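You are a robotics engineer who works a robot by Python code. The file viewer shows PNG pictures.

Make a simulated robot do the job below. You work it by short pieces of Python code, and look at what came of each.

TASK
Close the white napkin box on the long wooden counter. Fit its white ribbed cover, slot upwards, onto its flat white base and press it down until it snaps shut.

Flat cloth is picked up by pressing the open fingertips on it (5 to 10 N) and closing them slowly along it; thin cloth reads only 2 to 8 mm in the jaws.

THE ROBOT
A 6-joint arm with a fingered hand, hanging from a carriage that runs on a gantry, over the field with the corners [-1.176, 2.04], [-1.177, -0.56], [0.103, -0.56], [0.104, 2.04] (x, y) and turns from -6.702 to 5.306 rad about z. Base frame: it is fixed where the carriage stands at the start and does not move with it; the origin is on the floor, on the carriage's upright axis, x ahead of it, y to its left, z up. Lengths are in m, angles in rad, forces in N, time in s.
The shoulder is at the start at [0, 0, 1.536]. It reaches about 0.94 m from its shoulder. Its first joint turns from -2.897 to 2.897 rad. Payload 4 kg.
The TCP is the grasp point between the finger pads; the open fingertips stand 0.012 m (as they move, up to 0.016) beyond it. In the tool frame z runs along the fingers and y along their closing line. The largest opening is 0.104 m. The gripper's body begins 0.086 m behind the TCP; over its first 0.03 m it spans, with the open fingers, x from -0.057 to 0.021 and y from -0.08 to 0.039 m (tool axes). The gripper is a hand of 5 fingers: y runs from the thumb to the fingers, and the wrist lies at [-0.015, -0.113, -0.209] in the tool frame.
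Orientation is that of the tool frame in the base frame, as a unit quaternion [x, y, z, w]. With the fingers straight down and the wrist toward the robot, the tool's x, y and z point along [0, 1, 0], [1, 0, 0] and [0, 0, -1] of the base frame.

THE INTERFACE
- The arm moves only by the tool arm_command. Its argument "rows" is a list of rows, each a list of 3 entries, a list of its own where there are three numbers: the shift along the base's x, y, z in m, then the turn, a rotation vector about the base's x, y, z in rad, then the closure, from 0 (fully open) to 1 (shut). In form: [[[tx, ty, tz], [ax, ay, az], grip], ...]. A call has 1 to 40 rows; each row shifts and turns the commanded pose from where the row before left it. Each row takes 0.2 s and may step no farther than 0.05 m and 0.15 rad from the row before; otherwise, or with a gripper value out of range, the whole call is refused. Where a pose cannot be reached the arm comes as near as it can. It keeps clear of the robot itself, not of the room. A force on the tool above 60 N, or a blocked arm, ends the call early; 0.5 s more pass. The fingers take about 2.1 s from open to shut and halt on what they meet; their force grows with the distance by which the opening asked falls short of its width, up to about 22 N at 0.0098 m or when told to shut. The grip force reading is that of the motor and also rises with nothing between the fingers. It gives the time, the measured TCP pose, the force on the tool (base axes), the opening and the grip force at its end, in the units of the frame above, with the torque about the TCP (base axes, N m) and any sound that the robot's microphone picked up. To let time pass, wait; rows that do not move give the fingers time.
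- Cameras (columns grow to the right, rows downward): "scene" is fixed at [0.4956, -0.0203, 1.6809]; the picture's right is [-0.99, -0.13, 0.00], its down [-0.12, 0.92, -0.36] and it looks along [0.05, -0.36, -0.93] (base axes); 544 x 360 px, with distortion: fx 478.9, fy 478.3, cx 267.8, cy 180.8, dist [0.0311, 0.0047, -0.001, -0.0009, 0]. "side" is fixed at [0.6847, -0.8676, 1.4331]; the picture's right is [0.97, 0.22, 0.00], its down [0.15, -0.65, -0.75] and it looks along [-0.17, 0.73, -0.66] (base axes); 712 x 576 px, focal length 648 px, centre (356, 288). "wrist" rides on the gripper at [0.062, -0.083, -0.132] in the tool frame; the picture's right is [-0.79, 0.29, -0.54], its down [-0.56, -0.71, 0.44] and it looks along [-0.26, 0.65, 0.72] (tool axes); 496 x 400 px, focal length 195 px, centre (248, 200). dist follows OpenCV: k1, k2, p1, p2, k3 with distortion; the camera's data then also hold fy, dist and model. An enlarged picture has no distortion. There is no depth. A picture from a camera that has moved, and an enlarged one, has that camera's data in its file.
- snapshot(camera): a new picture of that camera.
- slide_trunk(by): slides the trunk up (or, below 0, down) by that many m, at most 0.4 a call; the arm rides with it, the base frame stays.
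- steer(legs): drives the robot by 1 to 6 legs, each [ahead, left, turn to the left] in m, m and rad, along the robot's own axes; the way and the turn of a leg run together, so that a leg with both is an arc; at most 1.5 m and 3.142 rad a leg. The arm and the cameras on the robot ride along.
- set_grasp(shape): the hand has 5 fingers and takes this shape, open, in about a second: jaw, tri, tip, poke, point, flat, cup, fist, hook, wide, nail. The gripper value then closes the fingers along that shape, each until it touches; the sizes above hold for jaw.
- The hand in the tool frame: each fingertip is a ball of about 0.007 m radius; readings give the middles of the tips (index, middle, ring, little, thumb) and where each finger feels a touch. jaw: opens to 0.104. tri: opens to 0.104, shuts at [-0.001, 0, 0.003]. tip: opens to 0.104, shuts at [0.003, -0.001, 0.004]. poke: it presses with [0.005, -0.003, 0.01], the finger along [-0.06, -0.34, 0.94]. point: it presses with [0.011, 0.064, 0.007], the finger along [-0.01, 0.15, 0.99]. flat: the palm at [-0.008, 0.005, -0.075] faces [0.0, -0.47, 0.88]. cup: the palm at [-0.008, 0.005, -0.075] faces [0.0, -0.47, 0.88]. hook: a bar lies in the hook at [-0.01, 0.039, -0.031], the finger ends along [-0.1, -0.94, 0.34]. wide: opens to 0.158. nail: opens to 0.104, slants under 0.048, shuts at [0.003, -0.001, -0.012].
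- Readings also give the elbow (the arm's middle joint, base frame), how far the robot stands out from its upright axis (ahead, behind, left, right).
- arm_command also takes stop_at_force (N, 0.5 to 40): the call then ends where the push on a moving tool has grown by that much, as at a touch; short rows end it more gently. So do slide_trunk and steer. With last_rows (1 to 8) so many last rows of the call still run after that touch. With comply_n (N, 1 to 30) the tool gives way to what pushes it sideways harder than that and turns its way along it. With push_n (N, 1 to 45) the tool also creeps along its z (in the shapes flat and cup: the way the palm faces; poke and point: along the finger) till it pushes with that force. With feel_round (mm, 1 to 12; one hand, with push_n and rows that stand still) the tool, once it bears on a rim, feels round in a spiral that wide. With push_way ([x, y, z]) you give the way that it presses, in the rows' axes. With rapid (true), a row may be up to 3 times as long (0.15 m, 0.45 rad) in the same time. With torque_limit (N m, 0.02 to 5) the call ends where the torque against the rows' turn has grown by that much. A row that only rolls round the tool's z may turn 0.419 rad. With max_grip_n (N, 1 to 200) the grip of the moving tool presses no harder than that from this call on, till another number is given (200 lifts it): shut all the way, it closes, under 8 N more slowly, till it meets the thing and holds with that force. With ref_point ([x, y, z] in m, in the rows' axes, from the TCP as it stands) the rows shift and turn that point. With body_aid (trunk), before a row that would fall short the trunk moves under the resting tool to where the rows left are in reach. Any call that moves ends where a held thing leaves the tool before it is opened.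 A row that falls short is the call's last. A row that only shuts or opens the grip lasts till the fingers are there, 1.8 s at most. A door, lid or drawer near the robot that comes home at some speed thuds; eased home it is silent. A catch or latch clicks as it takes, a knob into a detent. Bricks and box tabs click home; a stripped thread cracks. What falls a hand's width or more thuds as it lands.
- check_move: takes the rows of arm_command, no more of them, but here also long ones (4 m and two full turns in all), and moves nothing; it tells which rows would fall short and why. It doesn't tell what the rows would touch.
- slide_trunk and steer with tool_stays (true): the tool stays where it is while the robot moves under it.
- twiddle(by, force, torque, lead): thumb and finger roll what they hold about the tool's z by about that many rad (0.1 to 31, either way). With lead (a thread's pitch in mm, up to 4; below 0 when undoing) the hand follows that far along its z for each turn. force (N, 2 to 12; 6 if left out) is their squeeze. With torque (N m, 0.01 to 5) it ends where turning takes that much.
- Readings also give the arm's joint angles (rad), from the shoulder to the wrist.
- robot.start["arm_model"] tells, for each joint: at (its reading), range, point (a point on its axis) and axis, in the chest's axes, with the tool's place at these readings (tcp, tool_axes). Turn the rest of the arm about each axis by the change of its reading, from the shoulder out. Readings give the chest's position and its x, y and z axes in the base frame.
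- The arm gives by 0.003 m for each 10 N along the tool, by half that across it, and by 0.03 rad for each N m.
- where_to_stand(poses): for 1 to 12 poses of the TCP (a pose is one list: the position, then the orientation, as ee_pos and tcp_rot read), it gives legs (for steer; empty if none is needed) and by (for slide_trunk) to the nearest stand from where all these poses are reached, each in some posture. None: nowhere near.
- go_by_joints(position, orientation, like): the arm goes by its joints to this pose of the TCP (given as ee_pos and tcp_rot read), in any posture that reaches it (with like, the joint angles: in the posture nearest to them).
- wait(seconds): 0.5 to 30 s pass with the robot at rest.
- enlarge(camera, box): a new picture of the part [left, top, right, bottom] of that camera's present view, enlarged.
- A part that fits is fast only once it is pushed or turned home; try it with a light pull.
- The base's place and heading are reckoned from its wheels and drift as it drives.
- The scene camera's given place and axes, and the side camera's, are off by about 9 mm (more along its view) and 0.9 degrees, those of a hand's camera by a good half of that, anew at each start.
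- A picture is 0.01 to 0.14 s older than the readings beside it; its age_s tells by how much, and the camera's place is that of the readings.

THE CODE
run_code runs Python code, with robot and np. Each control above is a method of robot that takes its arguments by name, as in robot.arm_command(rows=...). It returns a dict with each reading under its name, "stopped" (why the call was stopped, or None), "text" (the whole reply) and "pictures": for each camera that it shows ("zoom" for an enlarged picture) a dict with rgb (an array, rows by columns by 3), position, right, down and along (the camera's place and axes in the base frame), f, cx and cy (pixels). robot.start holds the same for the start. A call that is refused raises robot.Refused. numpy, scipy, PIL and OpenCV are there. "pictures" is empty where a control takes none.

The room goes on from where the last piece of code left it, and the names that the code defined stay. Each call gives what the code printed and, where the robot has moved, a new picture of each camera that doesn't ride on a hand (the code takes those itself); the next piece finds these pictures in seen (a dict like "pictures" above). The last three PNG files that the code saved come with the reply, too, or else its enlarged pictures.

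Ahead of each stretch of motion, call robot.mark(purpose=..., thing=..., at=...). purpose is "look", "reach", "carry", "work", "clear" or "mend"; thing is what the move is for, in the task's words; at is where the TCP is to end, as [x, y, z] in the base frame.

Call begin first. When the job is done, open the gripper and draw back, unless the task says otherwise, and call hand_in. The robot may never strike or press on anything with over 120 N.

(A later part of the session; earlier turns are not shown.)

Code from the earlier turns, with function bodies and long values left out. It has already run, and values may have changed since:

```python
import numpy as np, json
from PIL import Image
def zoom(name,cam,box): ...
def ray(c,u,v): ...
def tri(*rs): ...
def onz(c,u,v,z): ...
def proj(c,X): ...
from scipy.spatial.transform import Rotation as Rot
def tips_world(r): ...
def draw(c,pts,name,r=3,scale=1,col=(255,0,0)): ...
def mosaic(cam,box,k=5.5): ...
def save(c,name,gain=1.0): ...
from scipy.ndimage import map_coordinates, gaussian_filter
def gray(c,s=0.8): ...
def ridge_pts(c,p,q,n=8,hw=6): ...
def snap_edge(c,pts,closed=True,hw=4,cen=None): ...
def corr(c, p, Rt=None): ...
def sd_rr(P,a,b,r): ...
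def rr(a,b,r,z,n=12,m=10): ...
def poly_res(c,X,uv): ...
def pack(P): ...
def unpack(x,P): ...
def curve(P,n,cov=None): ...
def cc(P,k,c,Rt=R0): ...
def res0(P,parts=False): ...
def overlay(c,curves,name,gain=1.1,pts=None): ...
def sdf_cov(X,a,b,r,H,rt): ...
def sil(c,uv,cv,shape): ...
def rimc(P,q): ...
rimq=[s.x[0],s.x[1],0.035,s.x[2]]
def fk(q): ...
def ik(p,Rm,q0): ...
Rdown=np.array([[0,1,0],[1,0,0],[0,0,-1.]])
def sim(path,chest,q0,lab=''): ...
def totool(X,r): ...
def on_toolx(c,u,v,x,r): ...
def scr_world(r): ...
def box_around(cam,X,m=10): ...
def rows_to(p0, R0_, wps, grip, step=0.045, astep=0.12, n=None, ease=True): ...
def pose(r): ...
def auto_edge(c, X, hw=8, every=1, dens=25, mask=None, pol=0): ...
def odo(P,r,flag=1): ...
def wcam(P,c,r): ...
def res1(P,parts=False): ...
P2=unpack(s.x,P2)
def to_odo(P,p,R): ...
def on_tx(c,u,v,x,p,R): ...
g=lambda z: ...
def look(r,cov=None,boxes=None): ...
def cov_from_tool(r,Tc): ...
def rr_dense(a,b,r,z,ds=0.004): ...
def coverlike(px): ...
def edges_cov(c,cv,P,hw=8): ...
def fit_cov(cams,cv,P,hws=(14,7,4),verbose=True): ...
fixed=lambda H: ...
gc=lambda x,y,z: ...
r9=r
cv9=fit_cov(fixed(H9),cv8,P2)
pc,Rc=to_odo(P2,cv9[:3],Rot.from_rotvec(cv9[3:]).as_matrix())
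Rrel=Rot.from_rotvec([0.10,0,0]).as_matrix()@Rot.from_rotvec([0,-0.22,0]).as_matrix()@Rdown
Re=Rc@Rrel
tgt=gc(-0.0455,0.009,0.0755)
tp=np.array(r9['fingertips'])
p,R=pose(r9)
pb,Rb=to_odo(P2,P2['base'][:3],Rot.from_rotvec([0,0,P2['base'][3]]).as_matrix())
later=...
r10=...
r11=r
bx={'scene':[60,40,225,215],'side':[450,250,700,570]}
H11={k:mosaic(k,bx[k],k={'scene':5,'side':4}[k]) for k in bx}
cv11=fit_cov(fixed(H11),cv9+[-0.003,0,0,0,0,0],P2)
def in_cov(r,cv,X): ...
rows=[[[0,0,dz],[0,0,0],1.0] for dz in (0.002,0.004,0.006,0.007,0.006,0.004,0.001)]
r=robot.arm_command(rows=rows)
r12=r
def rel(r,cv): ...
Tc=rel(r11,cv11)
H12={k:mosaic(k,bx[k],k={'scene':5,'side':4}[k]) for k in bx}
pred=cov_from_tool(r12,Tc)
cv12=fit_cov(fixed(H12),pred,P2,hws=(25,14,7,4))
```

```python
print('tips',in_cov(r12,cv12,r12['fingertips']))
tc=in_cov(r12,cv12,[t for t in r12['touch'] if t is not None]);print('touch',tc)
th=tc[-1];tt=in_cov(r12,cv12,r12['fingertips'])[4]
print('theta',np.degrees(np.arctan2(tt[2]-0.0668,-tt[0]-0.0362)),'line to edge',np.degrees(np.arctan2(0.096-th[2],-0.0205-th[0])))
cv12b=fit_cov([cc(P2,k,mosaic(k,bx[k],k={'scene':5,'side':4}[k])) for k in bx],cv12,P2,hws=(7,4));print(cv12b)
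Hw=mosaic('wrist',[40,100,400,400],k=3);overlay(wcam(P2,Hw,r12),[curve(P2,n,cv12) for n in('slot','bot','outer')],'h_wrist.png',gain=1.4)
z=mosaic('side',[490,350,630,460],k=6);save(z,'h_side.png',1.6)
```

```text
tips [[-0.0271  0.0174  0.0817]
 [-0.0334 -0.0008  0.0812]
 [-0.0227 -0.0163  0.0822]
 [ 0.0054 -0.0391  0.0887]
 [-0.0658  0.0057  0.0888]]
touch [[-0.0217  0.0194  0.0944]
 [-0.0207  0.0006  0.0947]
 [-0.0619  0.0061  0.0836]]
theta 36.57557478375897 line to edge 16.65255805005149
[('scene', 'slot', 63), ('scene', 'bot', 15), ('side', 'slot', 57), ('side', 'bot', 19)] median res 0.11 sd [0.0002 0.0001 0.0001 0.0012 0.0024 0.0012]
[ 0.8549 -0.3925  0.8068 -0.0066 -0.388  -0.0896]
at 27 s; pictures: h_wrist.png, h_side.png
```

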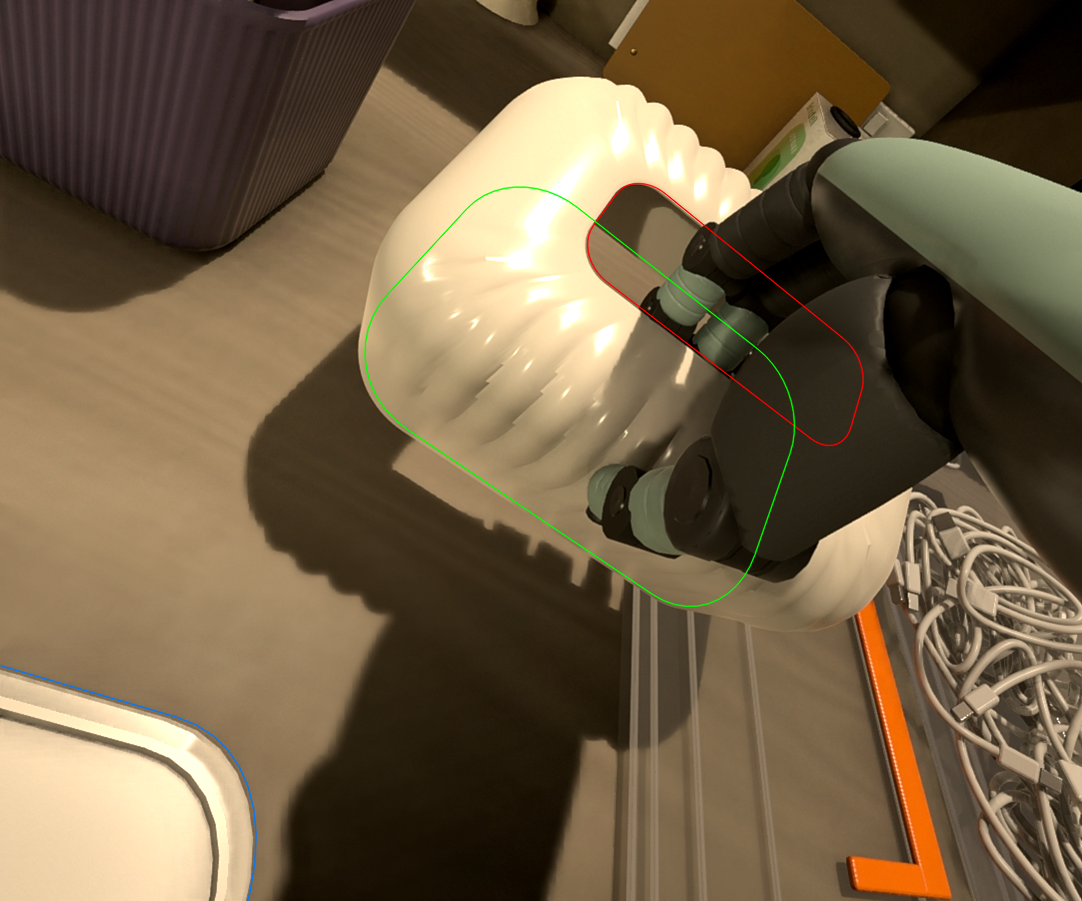

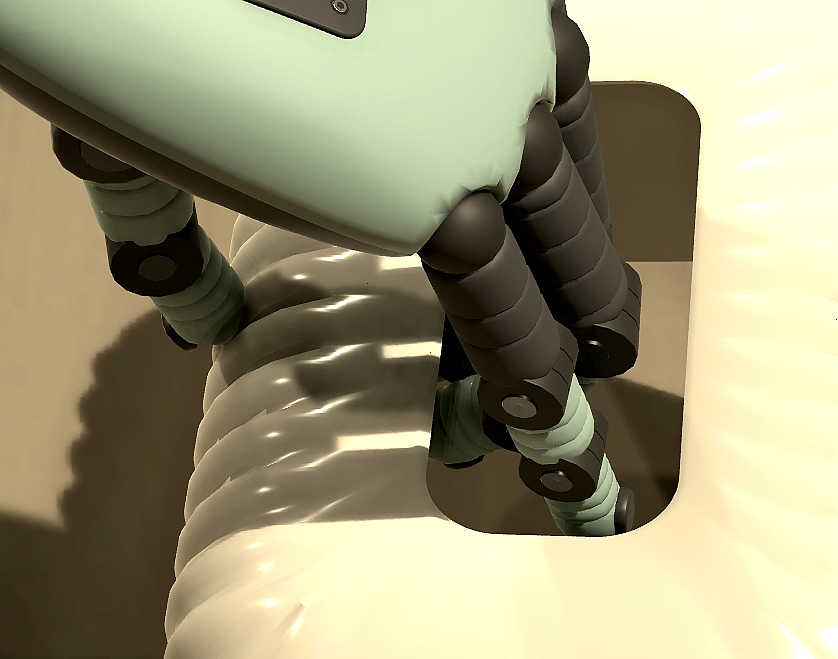

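```python
Tc=rel(r12,cv12)
def tool_for(cv,Tc):
    Rv=Rot.from_rotvec(cv[3:]).as_matrix();R=Rv@Tc[1].T;p=cv[:3]-R@Tc[0];return to_odo(P2,p,R)
def cov_at(p,R,Tc):
    return cov_from_tool({'ee_pos':p,'tcp_rot':Rot.from_matrix(R).as_quat()},Tc)
seat=np.r_[P2['base'][:3],0,0,P2['base'][3]]
ph,Rh=tool_for(seat+[0,0,0.022,0,0,0],Tc);print(ph,Rot.from_matrix(Rh@Rdown.T).as_rotvec())
p,R=pose(r12)
rows=rows_to(p,R,([[0.73,-0.385,0.888],[0.63,-0.33,0.888],ph],Rh),1.0,step=0.018)
path=[];q=p.copy();Rq=R.copy()
for row in rows:
    q=q+row[0];Rq=Rot.from_rotvec(row[1]).as_matrix()@Rq;path.append((q,Rq))
    B=curve(P2,'bot',cov_at(q,Rq,Tc));m=B[:,0]>0.79
    print(q.round(3),'lowest',B[:,2].min().round(3),'max y beside the purple box',B[m,1].max().round(3) if m.any() else None)
for cz in (1.45,1.5):
    print(cz);sim([(p,R)]+path[2::4]+[(ph,Rh),(ph-[0,0,0.022],Rh),(ph+[0.02,0,0.04],Rh),(np.array([0.634,-0.255,0.87]),Rb@Rdown),(np.array([0.6,-0.255,0.96]),Rb@Rdown)],np.array([0.1,-0.258,cz]),r12['joint angles'])
```

```text
[ 0.5921 -0.2559  0.8719] [0.0528 0.1738 0.1703]
[ 0.779 -0.379  0.874] lowest 0.783 max y beside the purple box -0.292
[ 0.767 -0.379  0.877] lowest 0.785 max y beside the purple box -0.291
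[ 0.75  -0.376  0.879] lowest 0.788 max y beside the purple box -0.288
[ 0.734 -0.372  0.881] lowest 0.79 max y beside the purple box -0.286
[ 0.718 -0.366  0.883] lowest 0.792 max y beside the purple box -0.279
[ 0.703 -0.359  0.884] lowest 0.793 max y beside the purple box -0.271
[ 0.688 -0.351  0.884] lowest 0.793 max y beside the purple box -0.266
[ 0.673 -0.342  0.884] lowest 0.793 max y beside the purple box -0.275
[ 0.66  -0.332  0.883] lowest 0.793 max y beside the purple box None
[ 0.646 -0.322  0.883] lowest 0.792 max y beside the purple box None
[ 0.634 -0.31   0.881] lowest 0.791 max y beside the purple box None
[ 0.622 -0.298  0.88 ] lowest 0.79 max y beside the purple box None
[ 0.611 -0.285  0.878] lowest 0.788 max y beside the purple box None
[ 0.601 -0.272  0.875] lowest 0.787 max y beside the purple box None
[ 0.595 -0.261  0.873] lowest 0.785 max y beside the purple box None
[ 0.592 -0.256  0.872] lowest 0.784 max y beside the purple box None
1.45
 [ 0.785 -0.379  0.872] [ 0.31  0.61  0.    0.72 -0.31 -0.48 -0.05] 0.0
 [ 0.75  -0.376  0.879] [ 0.34  0.5   0.    0.96 -0.38 -0.66 -0.  ] 0.0
 [ 0.688 -0.351  0.884] [ 0.34  0.36  0.    1.26 -0.5  -0.91  0.1 ] 0.0
 [ 0.634 -0.31   0.881] [ 0.31  0.26  0.    1.43 -0.62 -1.08  0.22] 0.0
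 [ 0.595 -0.261  0.873] [ 0.22  0.2   0.    1.51 -0.68 -1.2   0.33] 0.0
 [ 0.592 -0.256  0.872] [ 0.21  0.2   0.    1.51 -0.69 -1.21  0.34] 0.0
 [ 0.592 -0.256  0.85 ] [ 0.19  0.19  0.    1.46 -0.57 -1.15  0.23] 0.0
 [ 0.612 -0.256  0.912] [ 0.23  0.3   0.    1.52 -0.93 -1.28  0.57] 0.0001
 [ 0.634 -0.255  0.87 ] [ 0.08  0.16  0.    1.51 -0.18 -1.02  0.03] 0.0
 [ 0.6   -0.255  0.96 ] [ 0.15  0.12  0.    1.85 -0.53 -1.3   0.33] 0.0003
1.5
 [ 0.785 -0.379  0.872] [ 0.3   0.73  0.    0.32 -0.27 -0.21 -0.13] 0.0084
 [ 0.75  -0.376  0.879] [ 0.33  0.57  0.    0.68 -0.33 -0.46 -0.09] 0.0
 [ 0.688 -0.351  0.884] [ 0.33  0.37  0.    1.07 -0.41 -0.76 -0.01] 0.0
 [ 0.634 -0.31   0.881] [ 0.28  0.25  0.    1.28 -0.46 -0.95  0.06] 0.0
 [ 0.595 -0.261  0.873] [ 0.19  0.19  0.    1.37 -0.46 -1.07  0.13] 0.0
 [ 0.592 -0.256  0.872] [ 0.18  0.19  0.    1.37 -0.46 -1.08  0.13] 0.0
 [ 0.592 -0.256  0.85 ] [ 0.17  0.19  0.    1.29 -0.4  -1.01  0.07] 0.0
 [ 0.612 -0.256  0.912] [ 0.19  0.25  0.    1.42 -0.58 -1.17  0.25] 0.0
 [ 0.634 -0.255  0.87 ] [ 0.07  0.17  0.    1.34 -0.13 -0.87 -0.01] 0.0
 [ 0.6   -0.255  0.96 ] [ 0.11  0.08  0.    1.74 -0.27 -1.16  0.11] 0.0
at 27 s; pictures: none, as the robot has not moved
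```

```python
robot.mark(purpose='carry',thing='white ribbed cover',at=[float(v) for v in ph])
r=robot.slide_trunk(by=0.125,tool_stays=True);print(r['text']);r13=r
H13={k:mosaic(k,bx[k],k={'scene':5,'side':4}[k]) for k in bx}
cv13=fit_cov(fixed(H13),cov_from_tool(r13,Tc),P2,hws=(25,14,7,4));print(cv13)
if r['stopped'] is None and np.abs(cv13-cv12)[3:].max()<0.06:
    Tc=rel(r13,cv13);ph,Rh=tool_for(seat+[0,0,0.022,0,0,0],Tc);p,R=pose(r13)
    rows=rows_to(p,R,([[0.73,-0.385,0.888],[0.63,-0.33,0.888],ph],Rh),1.0,step=0.018)
    ck=robot.check_move(rows=rows);print(ck['text'])
    if 'every row is in reach' in ck['text']:
        r=robot.arm_command(rows=rows,max_grip_n=3);print(r['text']);r14=r
        bx2={'scene':[140,130,300,300],'side':[335,215,515,440]}
        H14={k:mosaic(k,bx2[k],k=5.5) for k in bx2}
        pred=cov_from_tool(r14,Tc);cv14=fit_cov(fixed(H14),pred,P2,hws=(25,14,7,4));print('pred',pred,'fit',cv14,'seat',seat)
        for k in H14: overlay(cc(P2,k,H14[k]),[curve(P2,n,cv14) for n in('slot','bot','outer')],'h_'+k+'.png')
```

```text
time_s: 29.2
ee_pos: [0.7846, -0.3788, 0.8722]
tcp_rot: [0.697, 0.709, 0.091, 0.063]
ft_force: [-0.1, -0.3, -1.6]
moment: [0.0, 0.08, -0.01]
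grip_width: 0.0225
gripper_force: 5.1
shape: wide
fingertips: [[0.0072, 0.0167, 0.0031], [-0.0102, 0.0068, 0.004], [-0.0266, 0.0174, 0.0002], [-0.0515, 0.0415, -0.0122], [-0.0003, -0.0227, 0.0027]]
touch: [[0.0092, 0.0197, -0.0105], [-0.0094, 0.0184, -0.0114], -, -, [0.0002, -0.0186, 0.005]]
joint angles: [0.316, 0.641, 0.0, 0.621, -0.302, -0.415, -0.07]
elbow: [0.3412, -0.3332, 1.1832]
trunk travel left (down, up): [-0.412, 0.186]
robot x, y, heading: [0.0995, -0.2588, 0.002]
stands out: [0.732, 0.096, 0.094, 0.197]
chest position: [0.0995, -0.2571, 1.4622]
chest axes: [[1.0, 0.0032, -0.0002], [-0.0032, 1.0, 0.0], [0.0002, 0.0, 1.0]]
[('scene', 'slot', 63), ('scene', 'bot', 14), ('side', 'slot', 57), ('side', 'bot', 22)] median res 0.38 sd [0.0002 0.0001 0.0001 0.0013 0.0023 0.0014]
[ 0.8583 -0.392   0.81    0.0042 -0.439  -0.092 ]
every row is in reach
fingertips at the last pose, as now bent (base frame): [[0.607, -0.247, 0.866], [0.6, -0.265, 0.866], [0.614, -0.28, 0.867], [0.643, -0.301, 0.872], [0.57, -0.26, 0.875]]
time_s: 32.7
ee_pos: [0.592, -0.2567, 0.8732]
tcp_rot: [0.639, 0.761, -0.065, -0.093]
ft_force: [-0.2, 0.5, -1.6]
moment: [-0.02, 0.06, -0.02]
grip_width: 0.0213
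gripper_force: 3.2
shape: wide
fingertips: [[0.0072, 0.0167, 0.0031], [-0.0102, 0.0068, 0.004], [-0.0282, 0.0187, 0.0005], [-0.0515, 0.0415, -0.0122], [-0.0003, -0.0227, 0.0027]]
touch: [[0.0092, 0.0198, -0.0109], [-0.009, 0.0179, -0.0119], -, -, [-0.001, -0.0168, 0.0064]]
joint angles: [0.197, 0.227, 0.0, 1.452, -0.63, -1.232, 0.291]
elbow: [0.2178, -0.2826, 1.1036]
joints allow a turn about the tool's z of: [0.0, -1.047]
trunk travel left (down, up): [-0.412, 0.186]
robot x, y, heading: [0.0996, -0.2588, 0.002]
stands out: [0.558, 0.094, 0.094, 0.123]
chest position: [0.0996, -0.2571, 1.4622]
chest axes: [[1.0, 0.0032, 0.0], [-0.0032, 1.0, 0.0], [0.0, 0.0, 1.0]]
[('scene', 'slot', 34), ('side', 'slot', 49), ('side', 'bot', 27)] median res 0.16 sd [0.0002 0.0002 0.0001 0.0014 0.0025 0.0012]
pred [ 0.6338 -0.2619  0.7849 -0.0008 -0.0006  0.0743] fit [ 0.6371 -0.2599  0.7857  0.023  -0.0405  0.0806] seat [ 0.6334 -0.261   0.762   0.      0.      0.0736]
at 33 s; pictures: scene, side, h_scene.png, h_side.png
```

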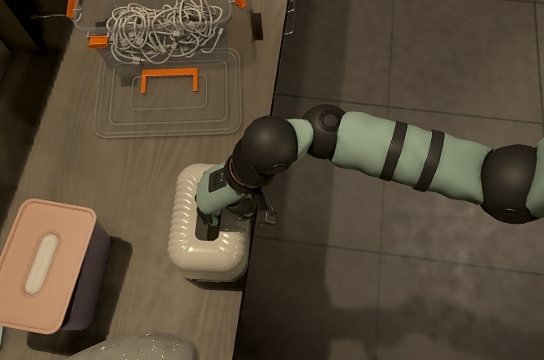

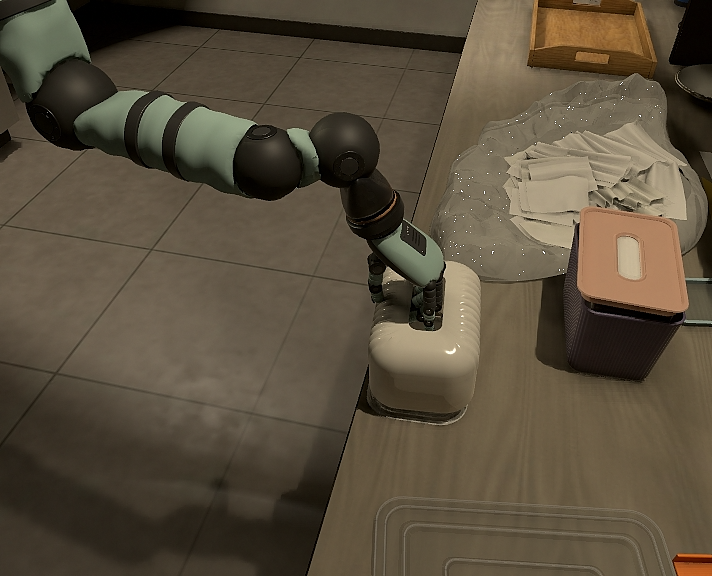

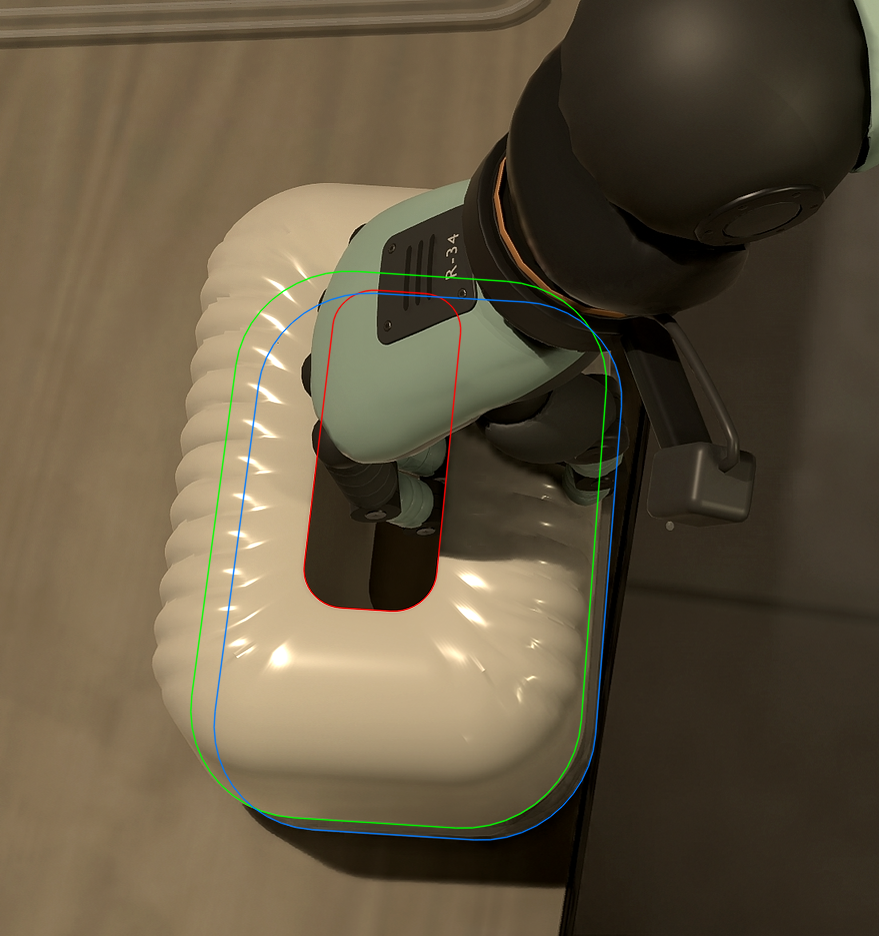

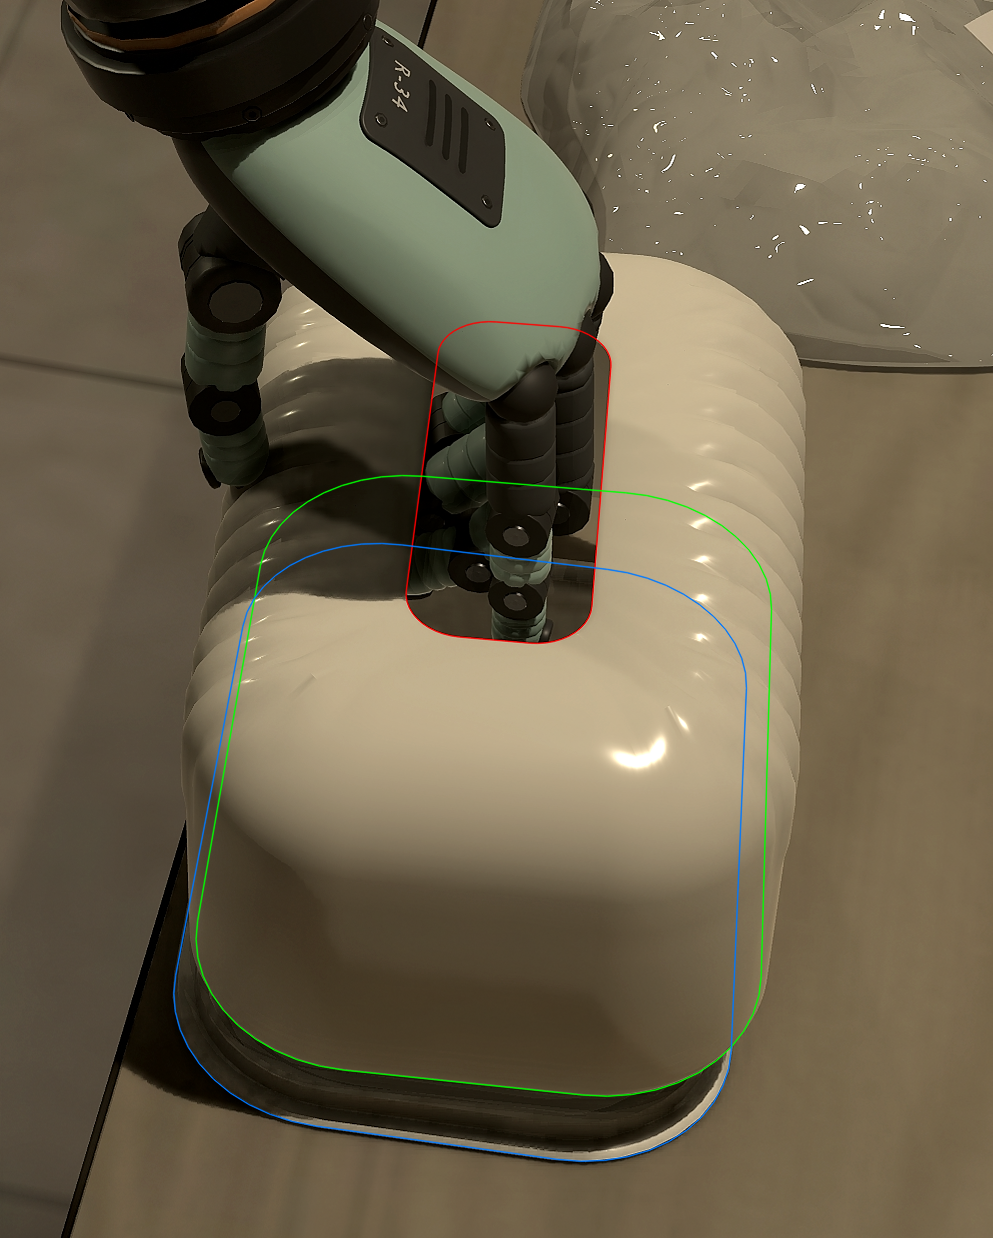

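```python
def edges_cov(c,cv,P,hw=8):
    Rv=Rot.from_rotvec(cv[3:]);cam=Rv.inv().apply(c['position']-cv[:3]);g=gray(c,0.9);H,W=g.shape;out=[]
    for n,dims in(('slot',tuple(P['slot'])),('bot',(*P['bot'],0))):
        X=rr_dense(*dims,ds=0.003 if n=='slot' else 0.004);Q=proj(c,Rv.apply(X)+cv[:3]);pts=[]
        for i in range(len(X)):
            p=Q[i];t=Q[(i+1)%len(X)]-Q[i-1];t/=np.linalg.norm(t);nn=np.array([t[1],-t[0]])
            if nn@(p-Q.mean(0))<0: nn=-nn
            m=hw+8
            if not(m<p[0]<W-m and m<p[1]<H-m): continue
            if n=='bot':
                d=cam-X[i];d/=np.linalg.norm(d);Y=X[i]+np.linspace(0.03,0.2,48)[:,None]*d
                if sdf_cov(Y,0.0662,0.099,0.0395,0.0968,0.03).min()<0.003: continue
            o=np.arange(-hw,hw+.01,0.2);Pp=p-0.5+o[:,None,None]*nn+np.linspace(-2,2,5)[None,:,None]*t
            gr=np.gradient(map_coordinates(g,[Pp[...,1],Pp[...,0]],order=3,prefilter=False).mean(1))*(1 if n=='slot' else -1)
            j=gr.argmax()
            if not(2<j<len(o)-3 and gr[j]>0.4): continue
            e=p+o[j]*nn;q=e+nn*(4 if n=='slot' else -4);px=c['rgb'][int(q[1]),int(q[0])].astype(float)
            if px[0]>55 and px[0]>px[1]*1.03: pts.append(e)
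        if pts: out.append((n,np.array(pts)))
    return out
cv14=fit_cov(fixed(H14),cv14,P2,hws=(7,4,3));print(cv14,'seat',seat)
Hw=mosaic('wrist',[40,100,400,400],k=3.5);H14['wrist']=Hw
overlay(wcam(P2,Hw,r14),[curve(P2,n,cv14) for n in('slot','bot','outer')]+[rimc(P2,rimq)],'h_wrist.png',gain=1.8)
c=cc(P2,'scene',H14['scene']);overlay(c,[curve(P2,n,cv14) for n in('slot','bot','outer')],'h_scene.png',gain=1.6)
im=Image.open('h_scene.png').crop((140,560,680,900));im.resize((1620,1020),Image.LANCZOS).save('h_scene.png')
```

```text
[('scene', 'slot', 33), ('scene', 'bot', 32), ('side', 'slot', 49), ('side', 'bot', 38)] median res 0.19 sd [0.0002 0.0001 0.0001 0.001  0.0019 0.0012]
[ 0.6369 -0.26    0.7857  0.023  -0.0377  0.0813] seat [ 0.6334 -0.261   0.762   0.      0.      0.0736]
at 33 s; pictures: h_wrist.png, h_scene.png
```

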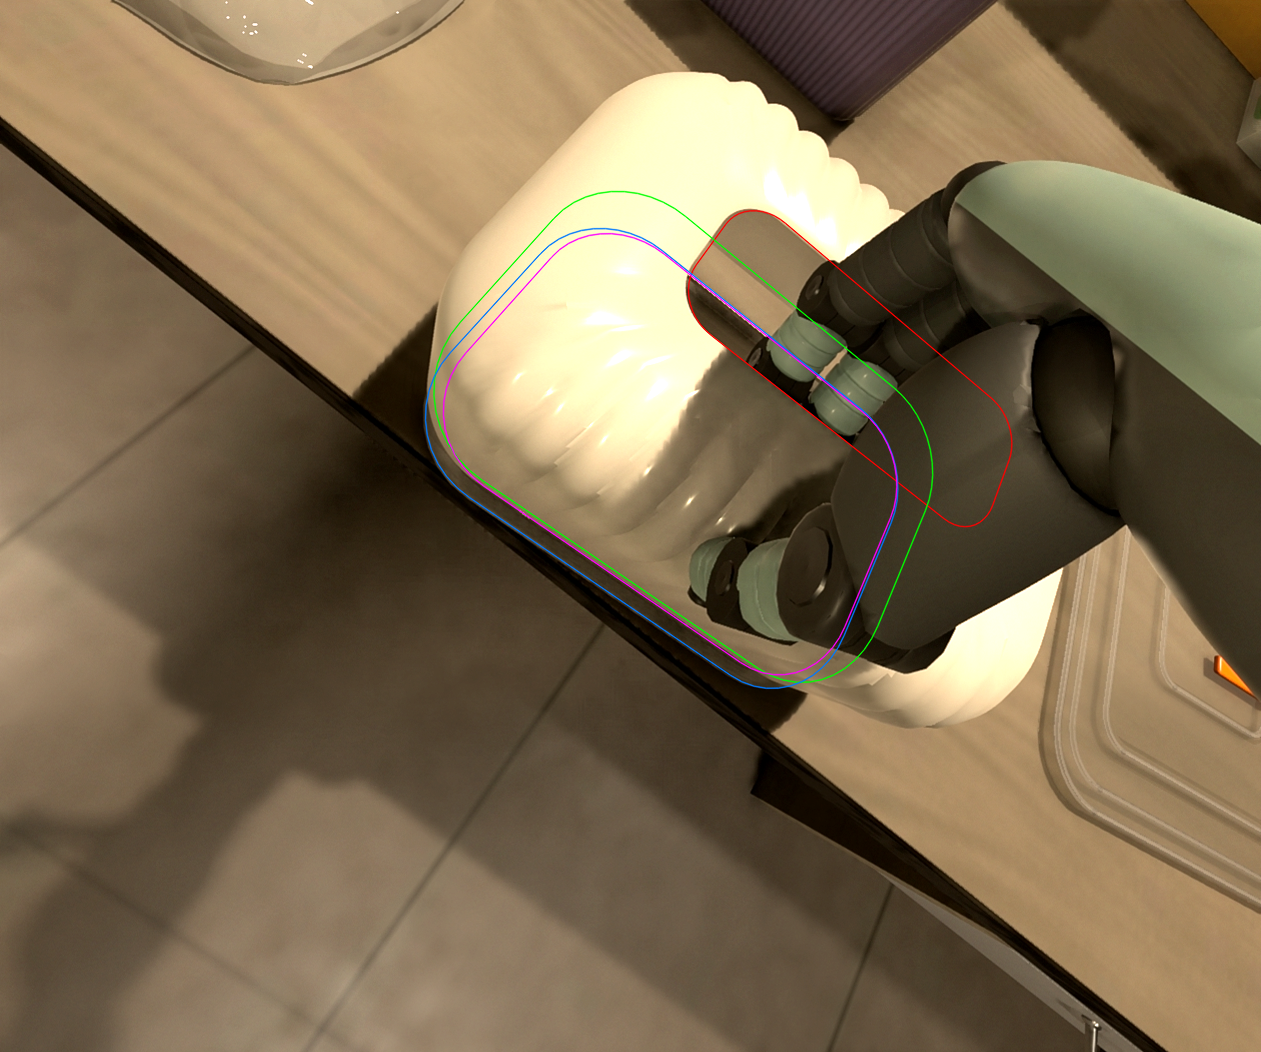

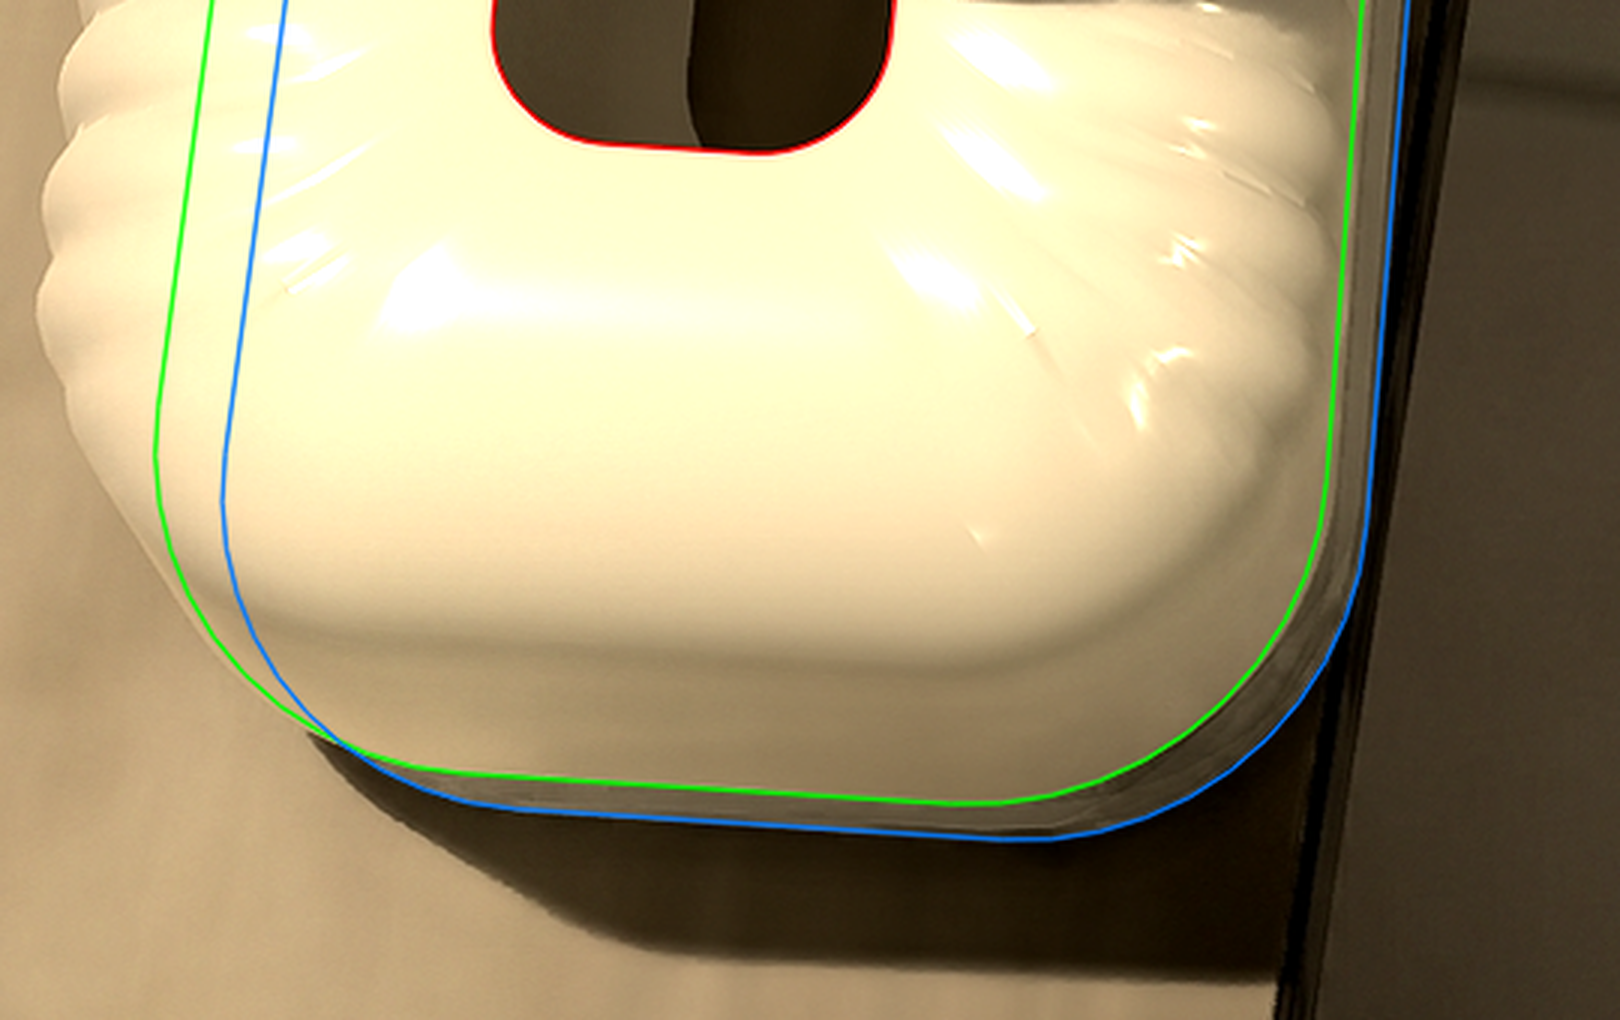

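```python
def correct_rows(r,cv,target,n,grip=1.0):
    p,R=odo(P2,r)
    D=Rot.from_rotvec(target[3:])*Rot.from_rotvec(cv[3:]).inv()
    p1=target[:3]+D.apply(p-cv[:3])
    Ro=Rot.from_rotvec([0,0,-P2['odo'][3]])
    dp=Ro.apply(p1-p);rv=Ro.apply(D.as_rotvec())
    return dp,rv
dp,rv=correct_rows(r14,cv14,seat+[0,0,0.0105,0,0,0],4);print(dp,rv)
wl=np.array([.3,.4,.3,0]);wz=np.array([.15,.3,.35,.2])
rows=[[[float(dp[0]*a),float(dp[1]*a),float(dp[2]*b)],list(map(float,rv*a)),1.0] for a,b in zip(wl,wz)]
robot.mark(purpose='carry',thing='white ribbed cover',at=[float(v) for v in pose(r14)[0]+dp-[0,0,0.0105]])
r=robot.arm_command(rows=rows,stop_at_force=3);print(r['text']);r15=r
H15={k:mosaic(k,bx2[k],k=5.5) for k in bx2}
cv15=fit_cov(fixed(H15),seat+[0,0,0.0105,0,0,0],P2,hws=(12,7,4,3));print('fit',cv15,'minus seat',cv15-seat)
for k in H15: overlay(cc(P2,k,H15[k]),[curve(P2,n,cv15) for n in('slot','bot','outer')],'h_'+k+'.png')
```

```text
[-0.0001  0.0014 -0.0117] [-0.0243  0.0369 -0.0078]
time_s: 33.8
ee_pos: [0.5918, -0.256, 0.8601]
tcp_rot: [0.642, 0.755, -0.085, -0.098]
ft_force: [-0.1, -0.3, -2.0]
moment: [0.01, 0.06, 0.02]
grip_width: 0.0207
gripper_force: 2.5
shape: wide
fingertips: [[0.0072, 0.0167, 0.0031], [-0.0102, 0.0068, 0.004], [-0.0282, 0.0187, 0.0005], [-0.0515, 0.0415, -0.0122], [-0.0003, -0.0227, 0.0027]]
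touch: [[0.0093, 0.0203, -0.0105], [-0.0092, 0.0171, -0.0111], -, -, [-0.0013, -0.0172, 0.0051]]
joint angles: [0.157, 0.23, 0.0, 1.415, -0.499, -1.248, 0.202]
elbow: [0.2199, -0.278, 1.1051]
joints allow a turn about the tool's z of: [0.0, -1.047]
trunk travel left (down, up): [-0.412, 0.186]
robot x, y, heading: [0.0995, -0.2588, 0.002]
stands out: [0.557, 0.094, 0.094, 0.106]
chest position: [0.0995, -0.2571, 1.4622]
chest axes: [[1.0, 0.0032, -0.0002], [-0.0032, 1.0, 0.0001], [0.0002, -0.0001, 1.0]]
[('scene', 'slot', 31), ('scene', 'bot', 29), ('side', 'slot', 43), ('side', 'bot', 36)] median res 0.41 sd [0.0002 0.0001 0.0001 0.0014 0.0018 0.0018]
fit [ 0.6332 -0.2595  0.773   0.0029 -0.0076  0.0726] minus seat [-0.0003  0.0015  0.011   0.0029 -0.0076 -0.001 ]
at 34 s; pictures: scene, side, h_scene.png, h_side.png
```

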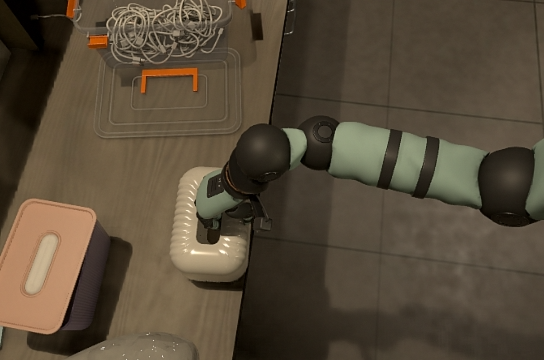

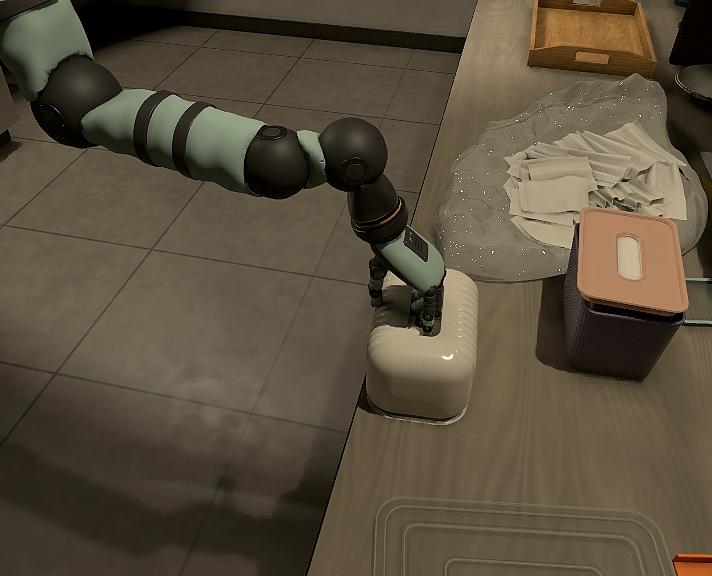

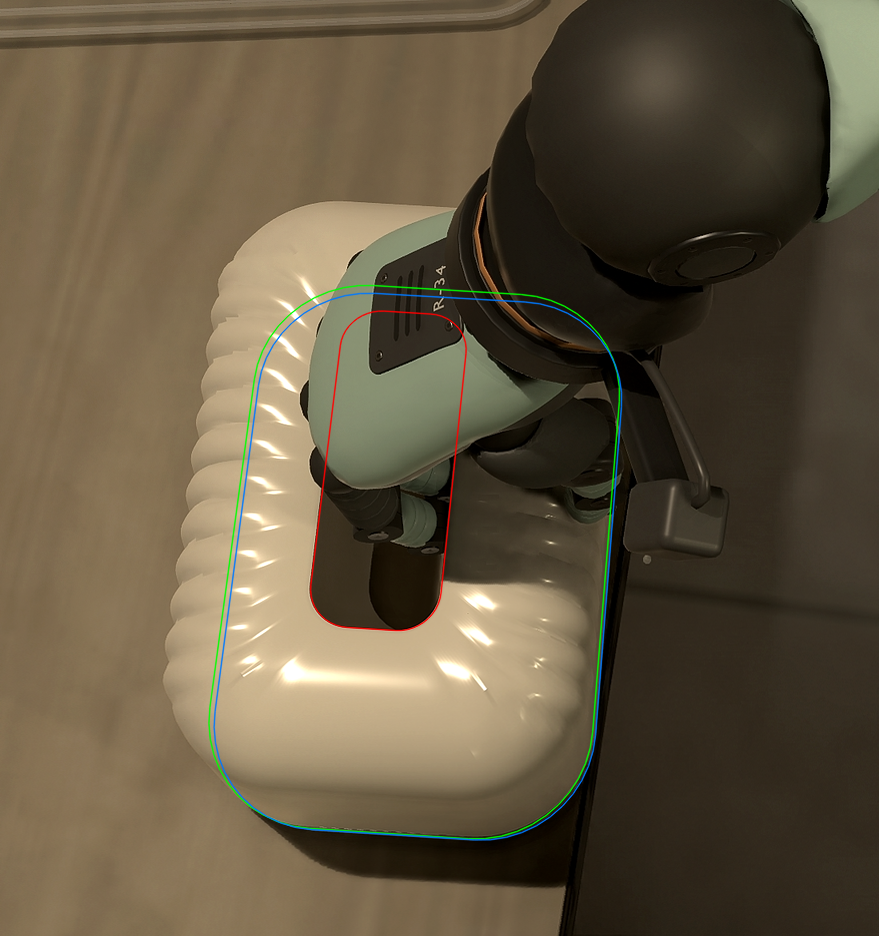

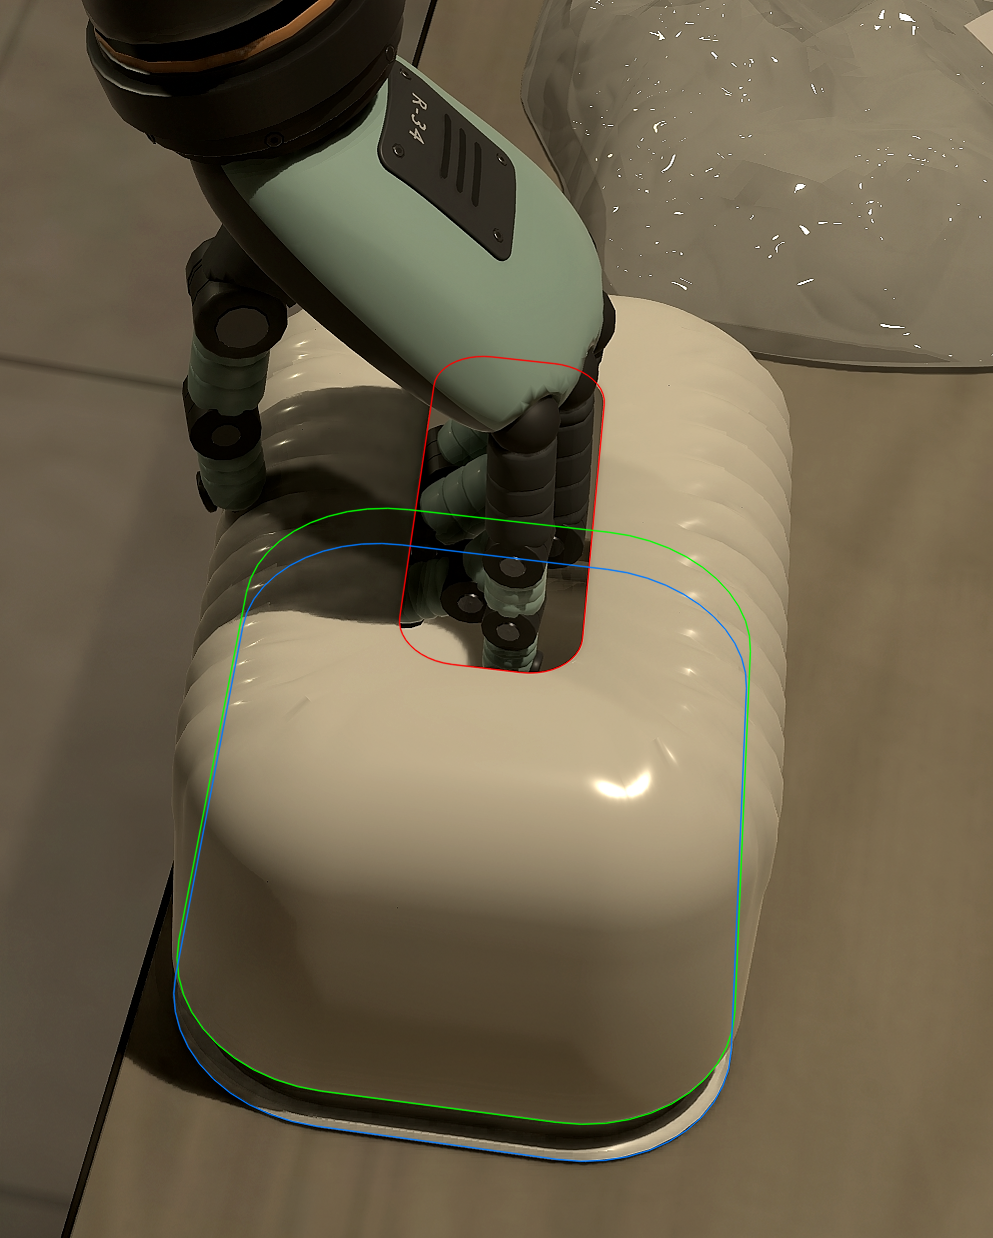

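```python
cv15=fit_cov(fixed(H15),cv15,P2,hws=(3,3));print(cv15-seat)
dp,rv=correct_rows(r15,cv15,seat,4);print(dp,rv)
rows=[[[float(dp[0]*.7),float(dp[1]*.7),-0.001],list(map(float,rv*.7)),1.0],[[float(dp[0]*.3),float(dp[1]*.3),-0.0015],list(map(float,rv*.3)),1.0]]+[[[0,0,-0.0015],[0,0,0],1.0]]*6
r=robot.arm_command(rows=rows,stop_at_force=2.5);print(r['text']);r16=r
H16={k:mosaic(k,bx2[k],k=5.5) for k in bx2}
cv16=fit_cov(fixed(H16),seat+[0,0,0.003,0,0,0],P2,hws=(12,7,4,3));print('fit',cv16,'minus seat',cv16-seat)
for k in H16: overlay(cc(P2,k,H16[k]),[curve(P2,n,cv16) for n in('slot','bot','outer')],'h_'+k+'.png')
z=mosaic('side',[360,370,478,435],k=6);save(z,'z.png',1.6)
```

```text
[('scene', 'slot', 31), ('scene', 'bot', 29), ('side', 'slot', 43), ('side', 'bot', 36)] median res 0.4 sd [0.0002 0.0001 0.0001 0.0014 0.0018 0.0018]
[-0.0003  0.0015  0.011   0.0024 -0.0078 -0.0008]
[ 0.0009 -0.0013 -0.0107] [-0.0027  0.0077  0.0008]
time_s: 36.1
ee_pos: [0.5923, -0.2566, 0.8513]
tcp_rot: [0.641, 0.755, -0.089, -0.102]
ft_force: [0.7, -1.1, -0.9]
moment: [0.01, 0.06, 0.02]
grip_width: 0.0207
gripper_force: 3.4
shape: wide
fingertips: [[0.0072, 0.0167, 0.0031], [-0.0102, 0.0068, 0.004], [-0.0282, 0.0187, 0.0005], [-0.0515, 0.0415, -0.0122], [0.0006, -0.0234, 0.0036]]
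touch: [[0.0083, 0.0199, -0.0117], [-0.008, 0.0179, -0.0115], -, -, [-0.0002, -0.0158, 0.0058]]
joint angles: [0.154, 0.239, 0.0, 1.377, -0.461, -1.232, 0.164]
elbow: [0.2218, -0.2756, 1.1033]
joints allow a turn about the tool's z of: [0.0, -0.873]
trunk travel left (down, up): [-0.413, 0.185]
robot x, y, heading: [0.0996, -0.2588, 0.002]
stands out: [0.56, 0.094, 0.094, 0.104]
chest position: [0.0996, -0.2571, 1.4622]
chest axes: [[1.0, 0.0032, -0.0001], [-0.0032, 1.0, 0.0], [0.0001, 0.0, 1.0]]
heard: snap
stopped in row 8: the force on the tool changed by as much as was asked; the commanded pose now lies on the row's line, as far along as the tool got
[('scene', 'slot', 32), ('scene', 'bot', 32), ('side', 'slot', 41), ('side', 'bot', 36)] median res 0.22 sd [0.0002 0.0001 0.0001 0.0012 0.0017 0.0012]
fit [ 0.6335 -0.2612  0.7635  0.0036  0.0047  0.0656] minus seat [ 0.0001 -0.0002  0.0015  0.0036  0.0047 -0.0079]
at 36 s; pictures: scene, side, h_scene.png, h_side.png, z.png
```

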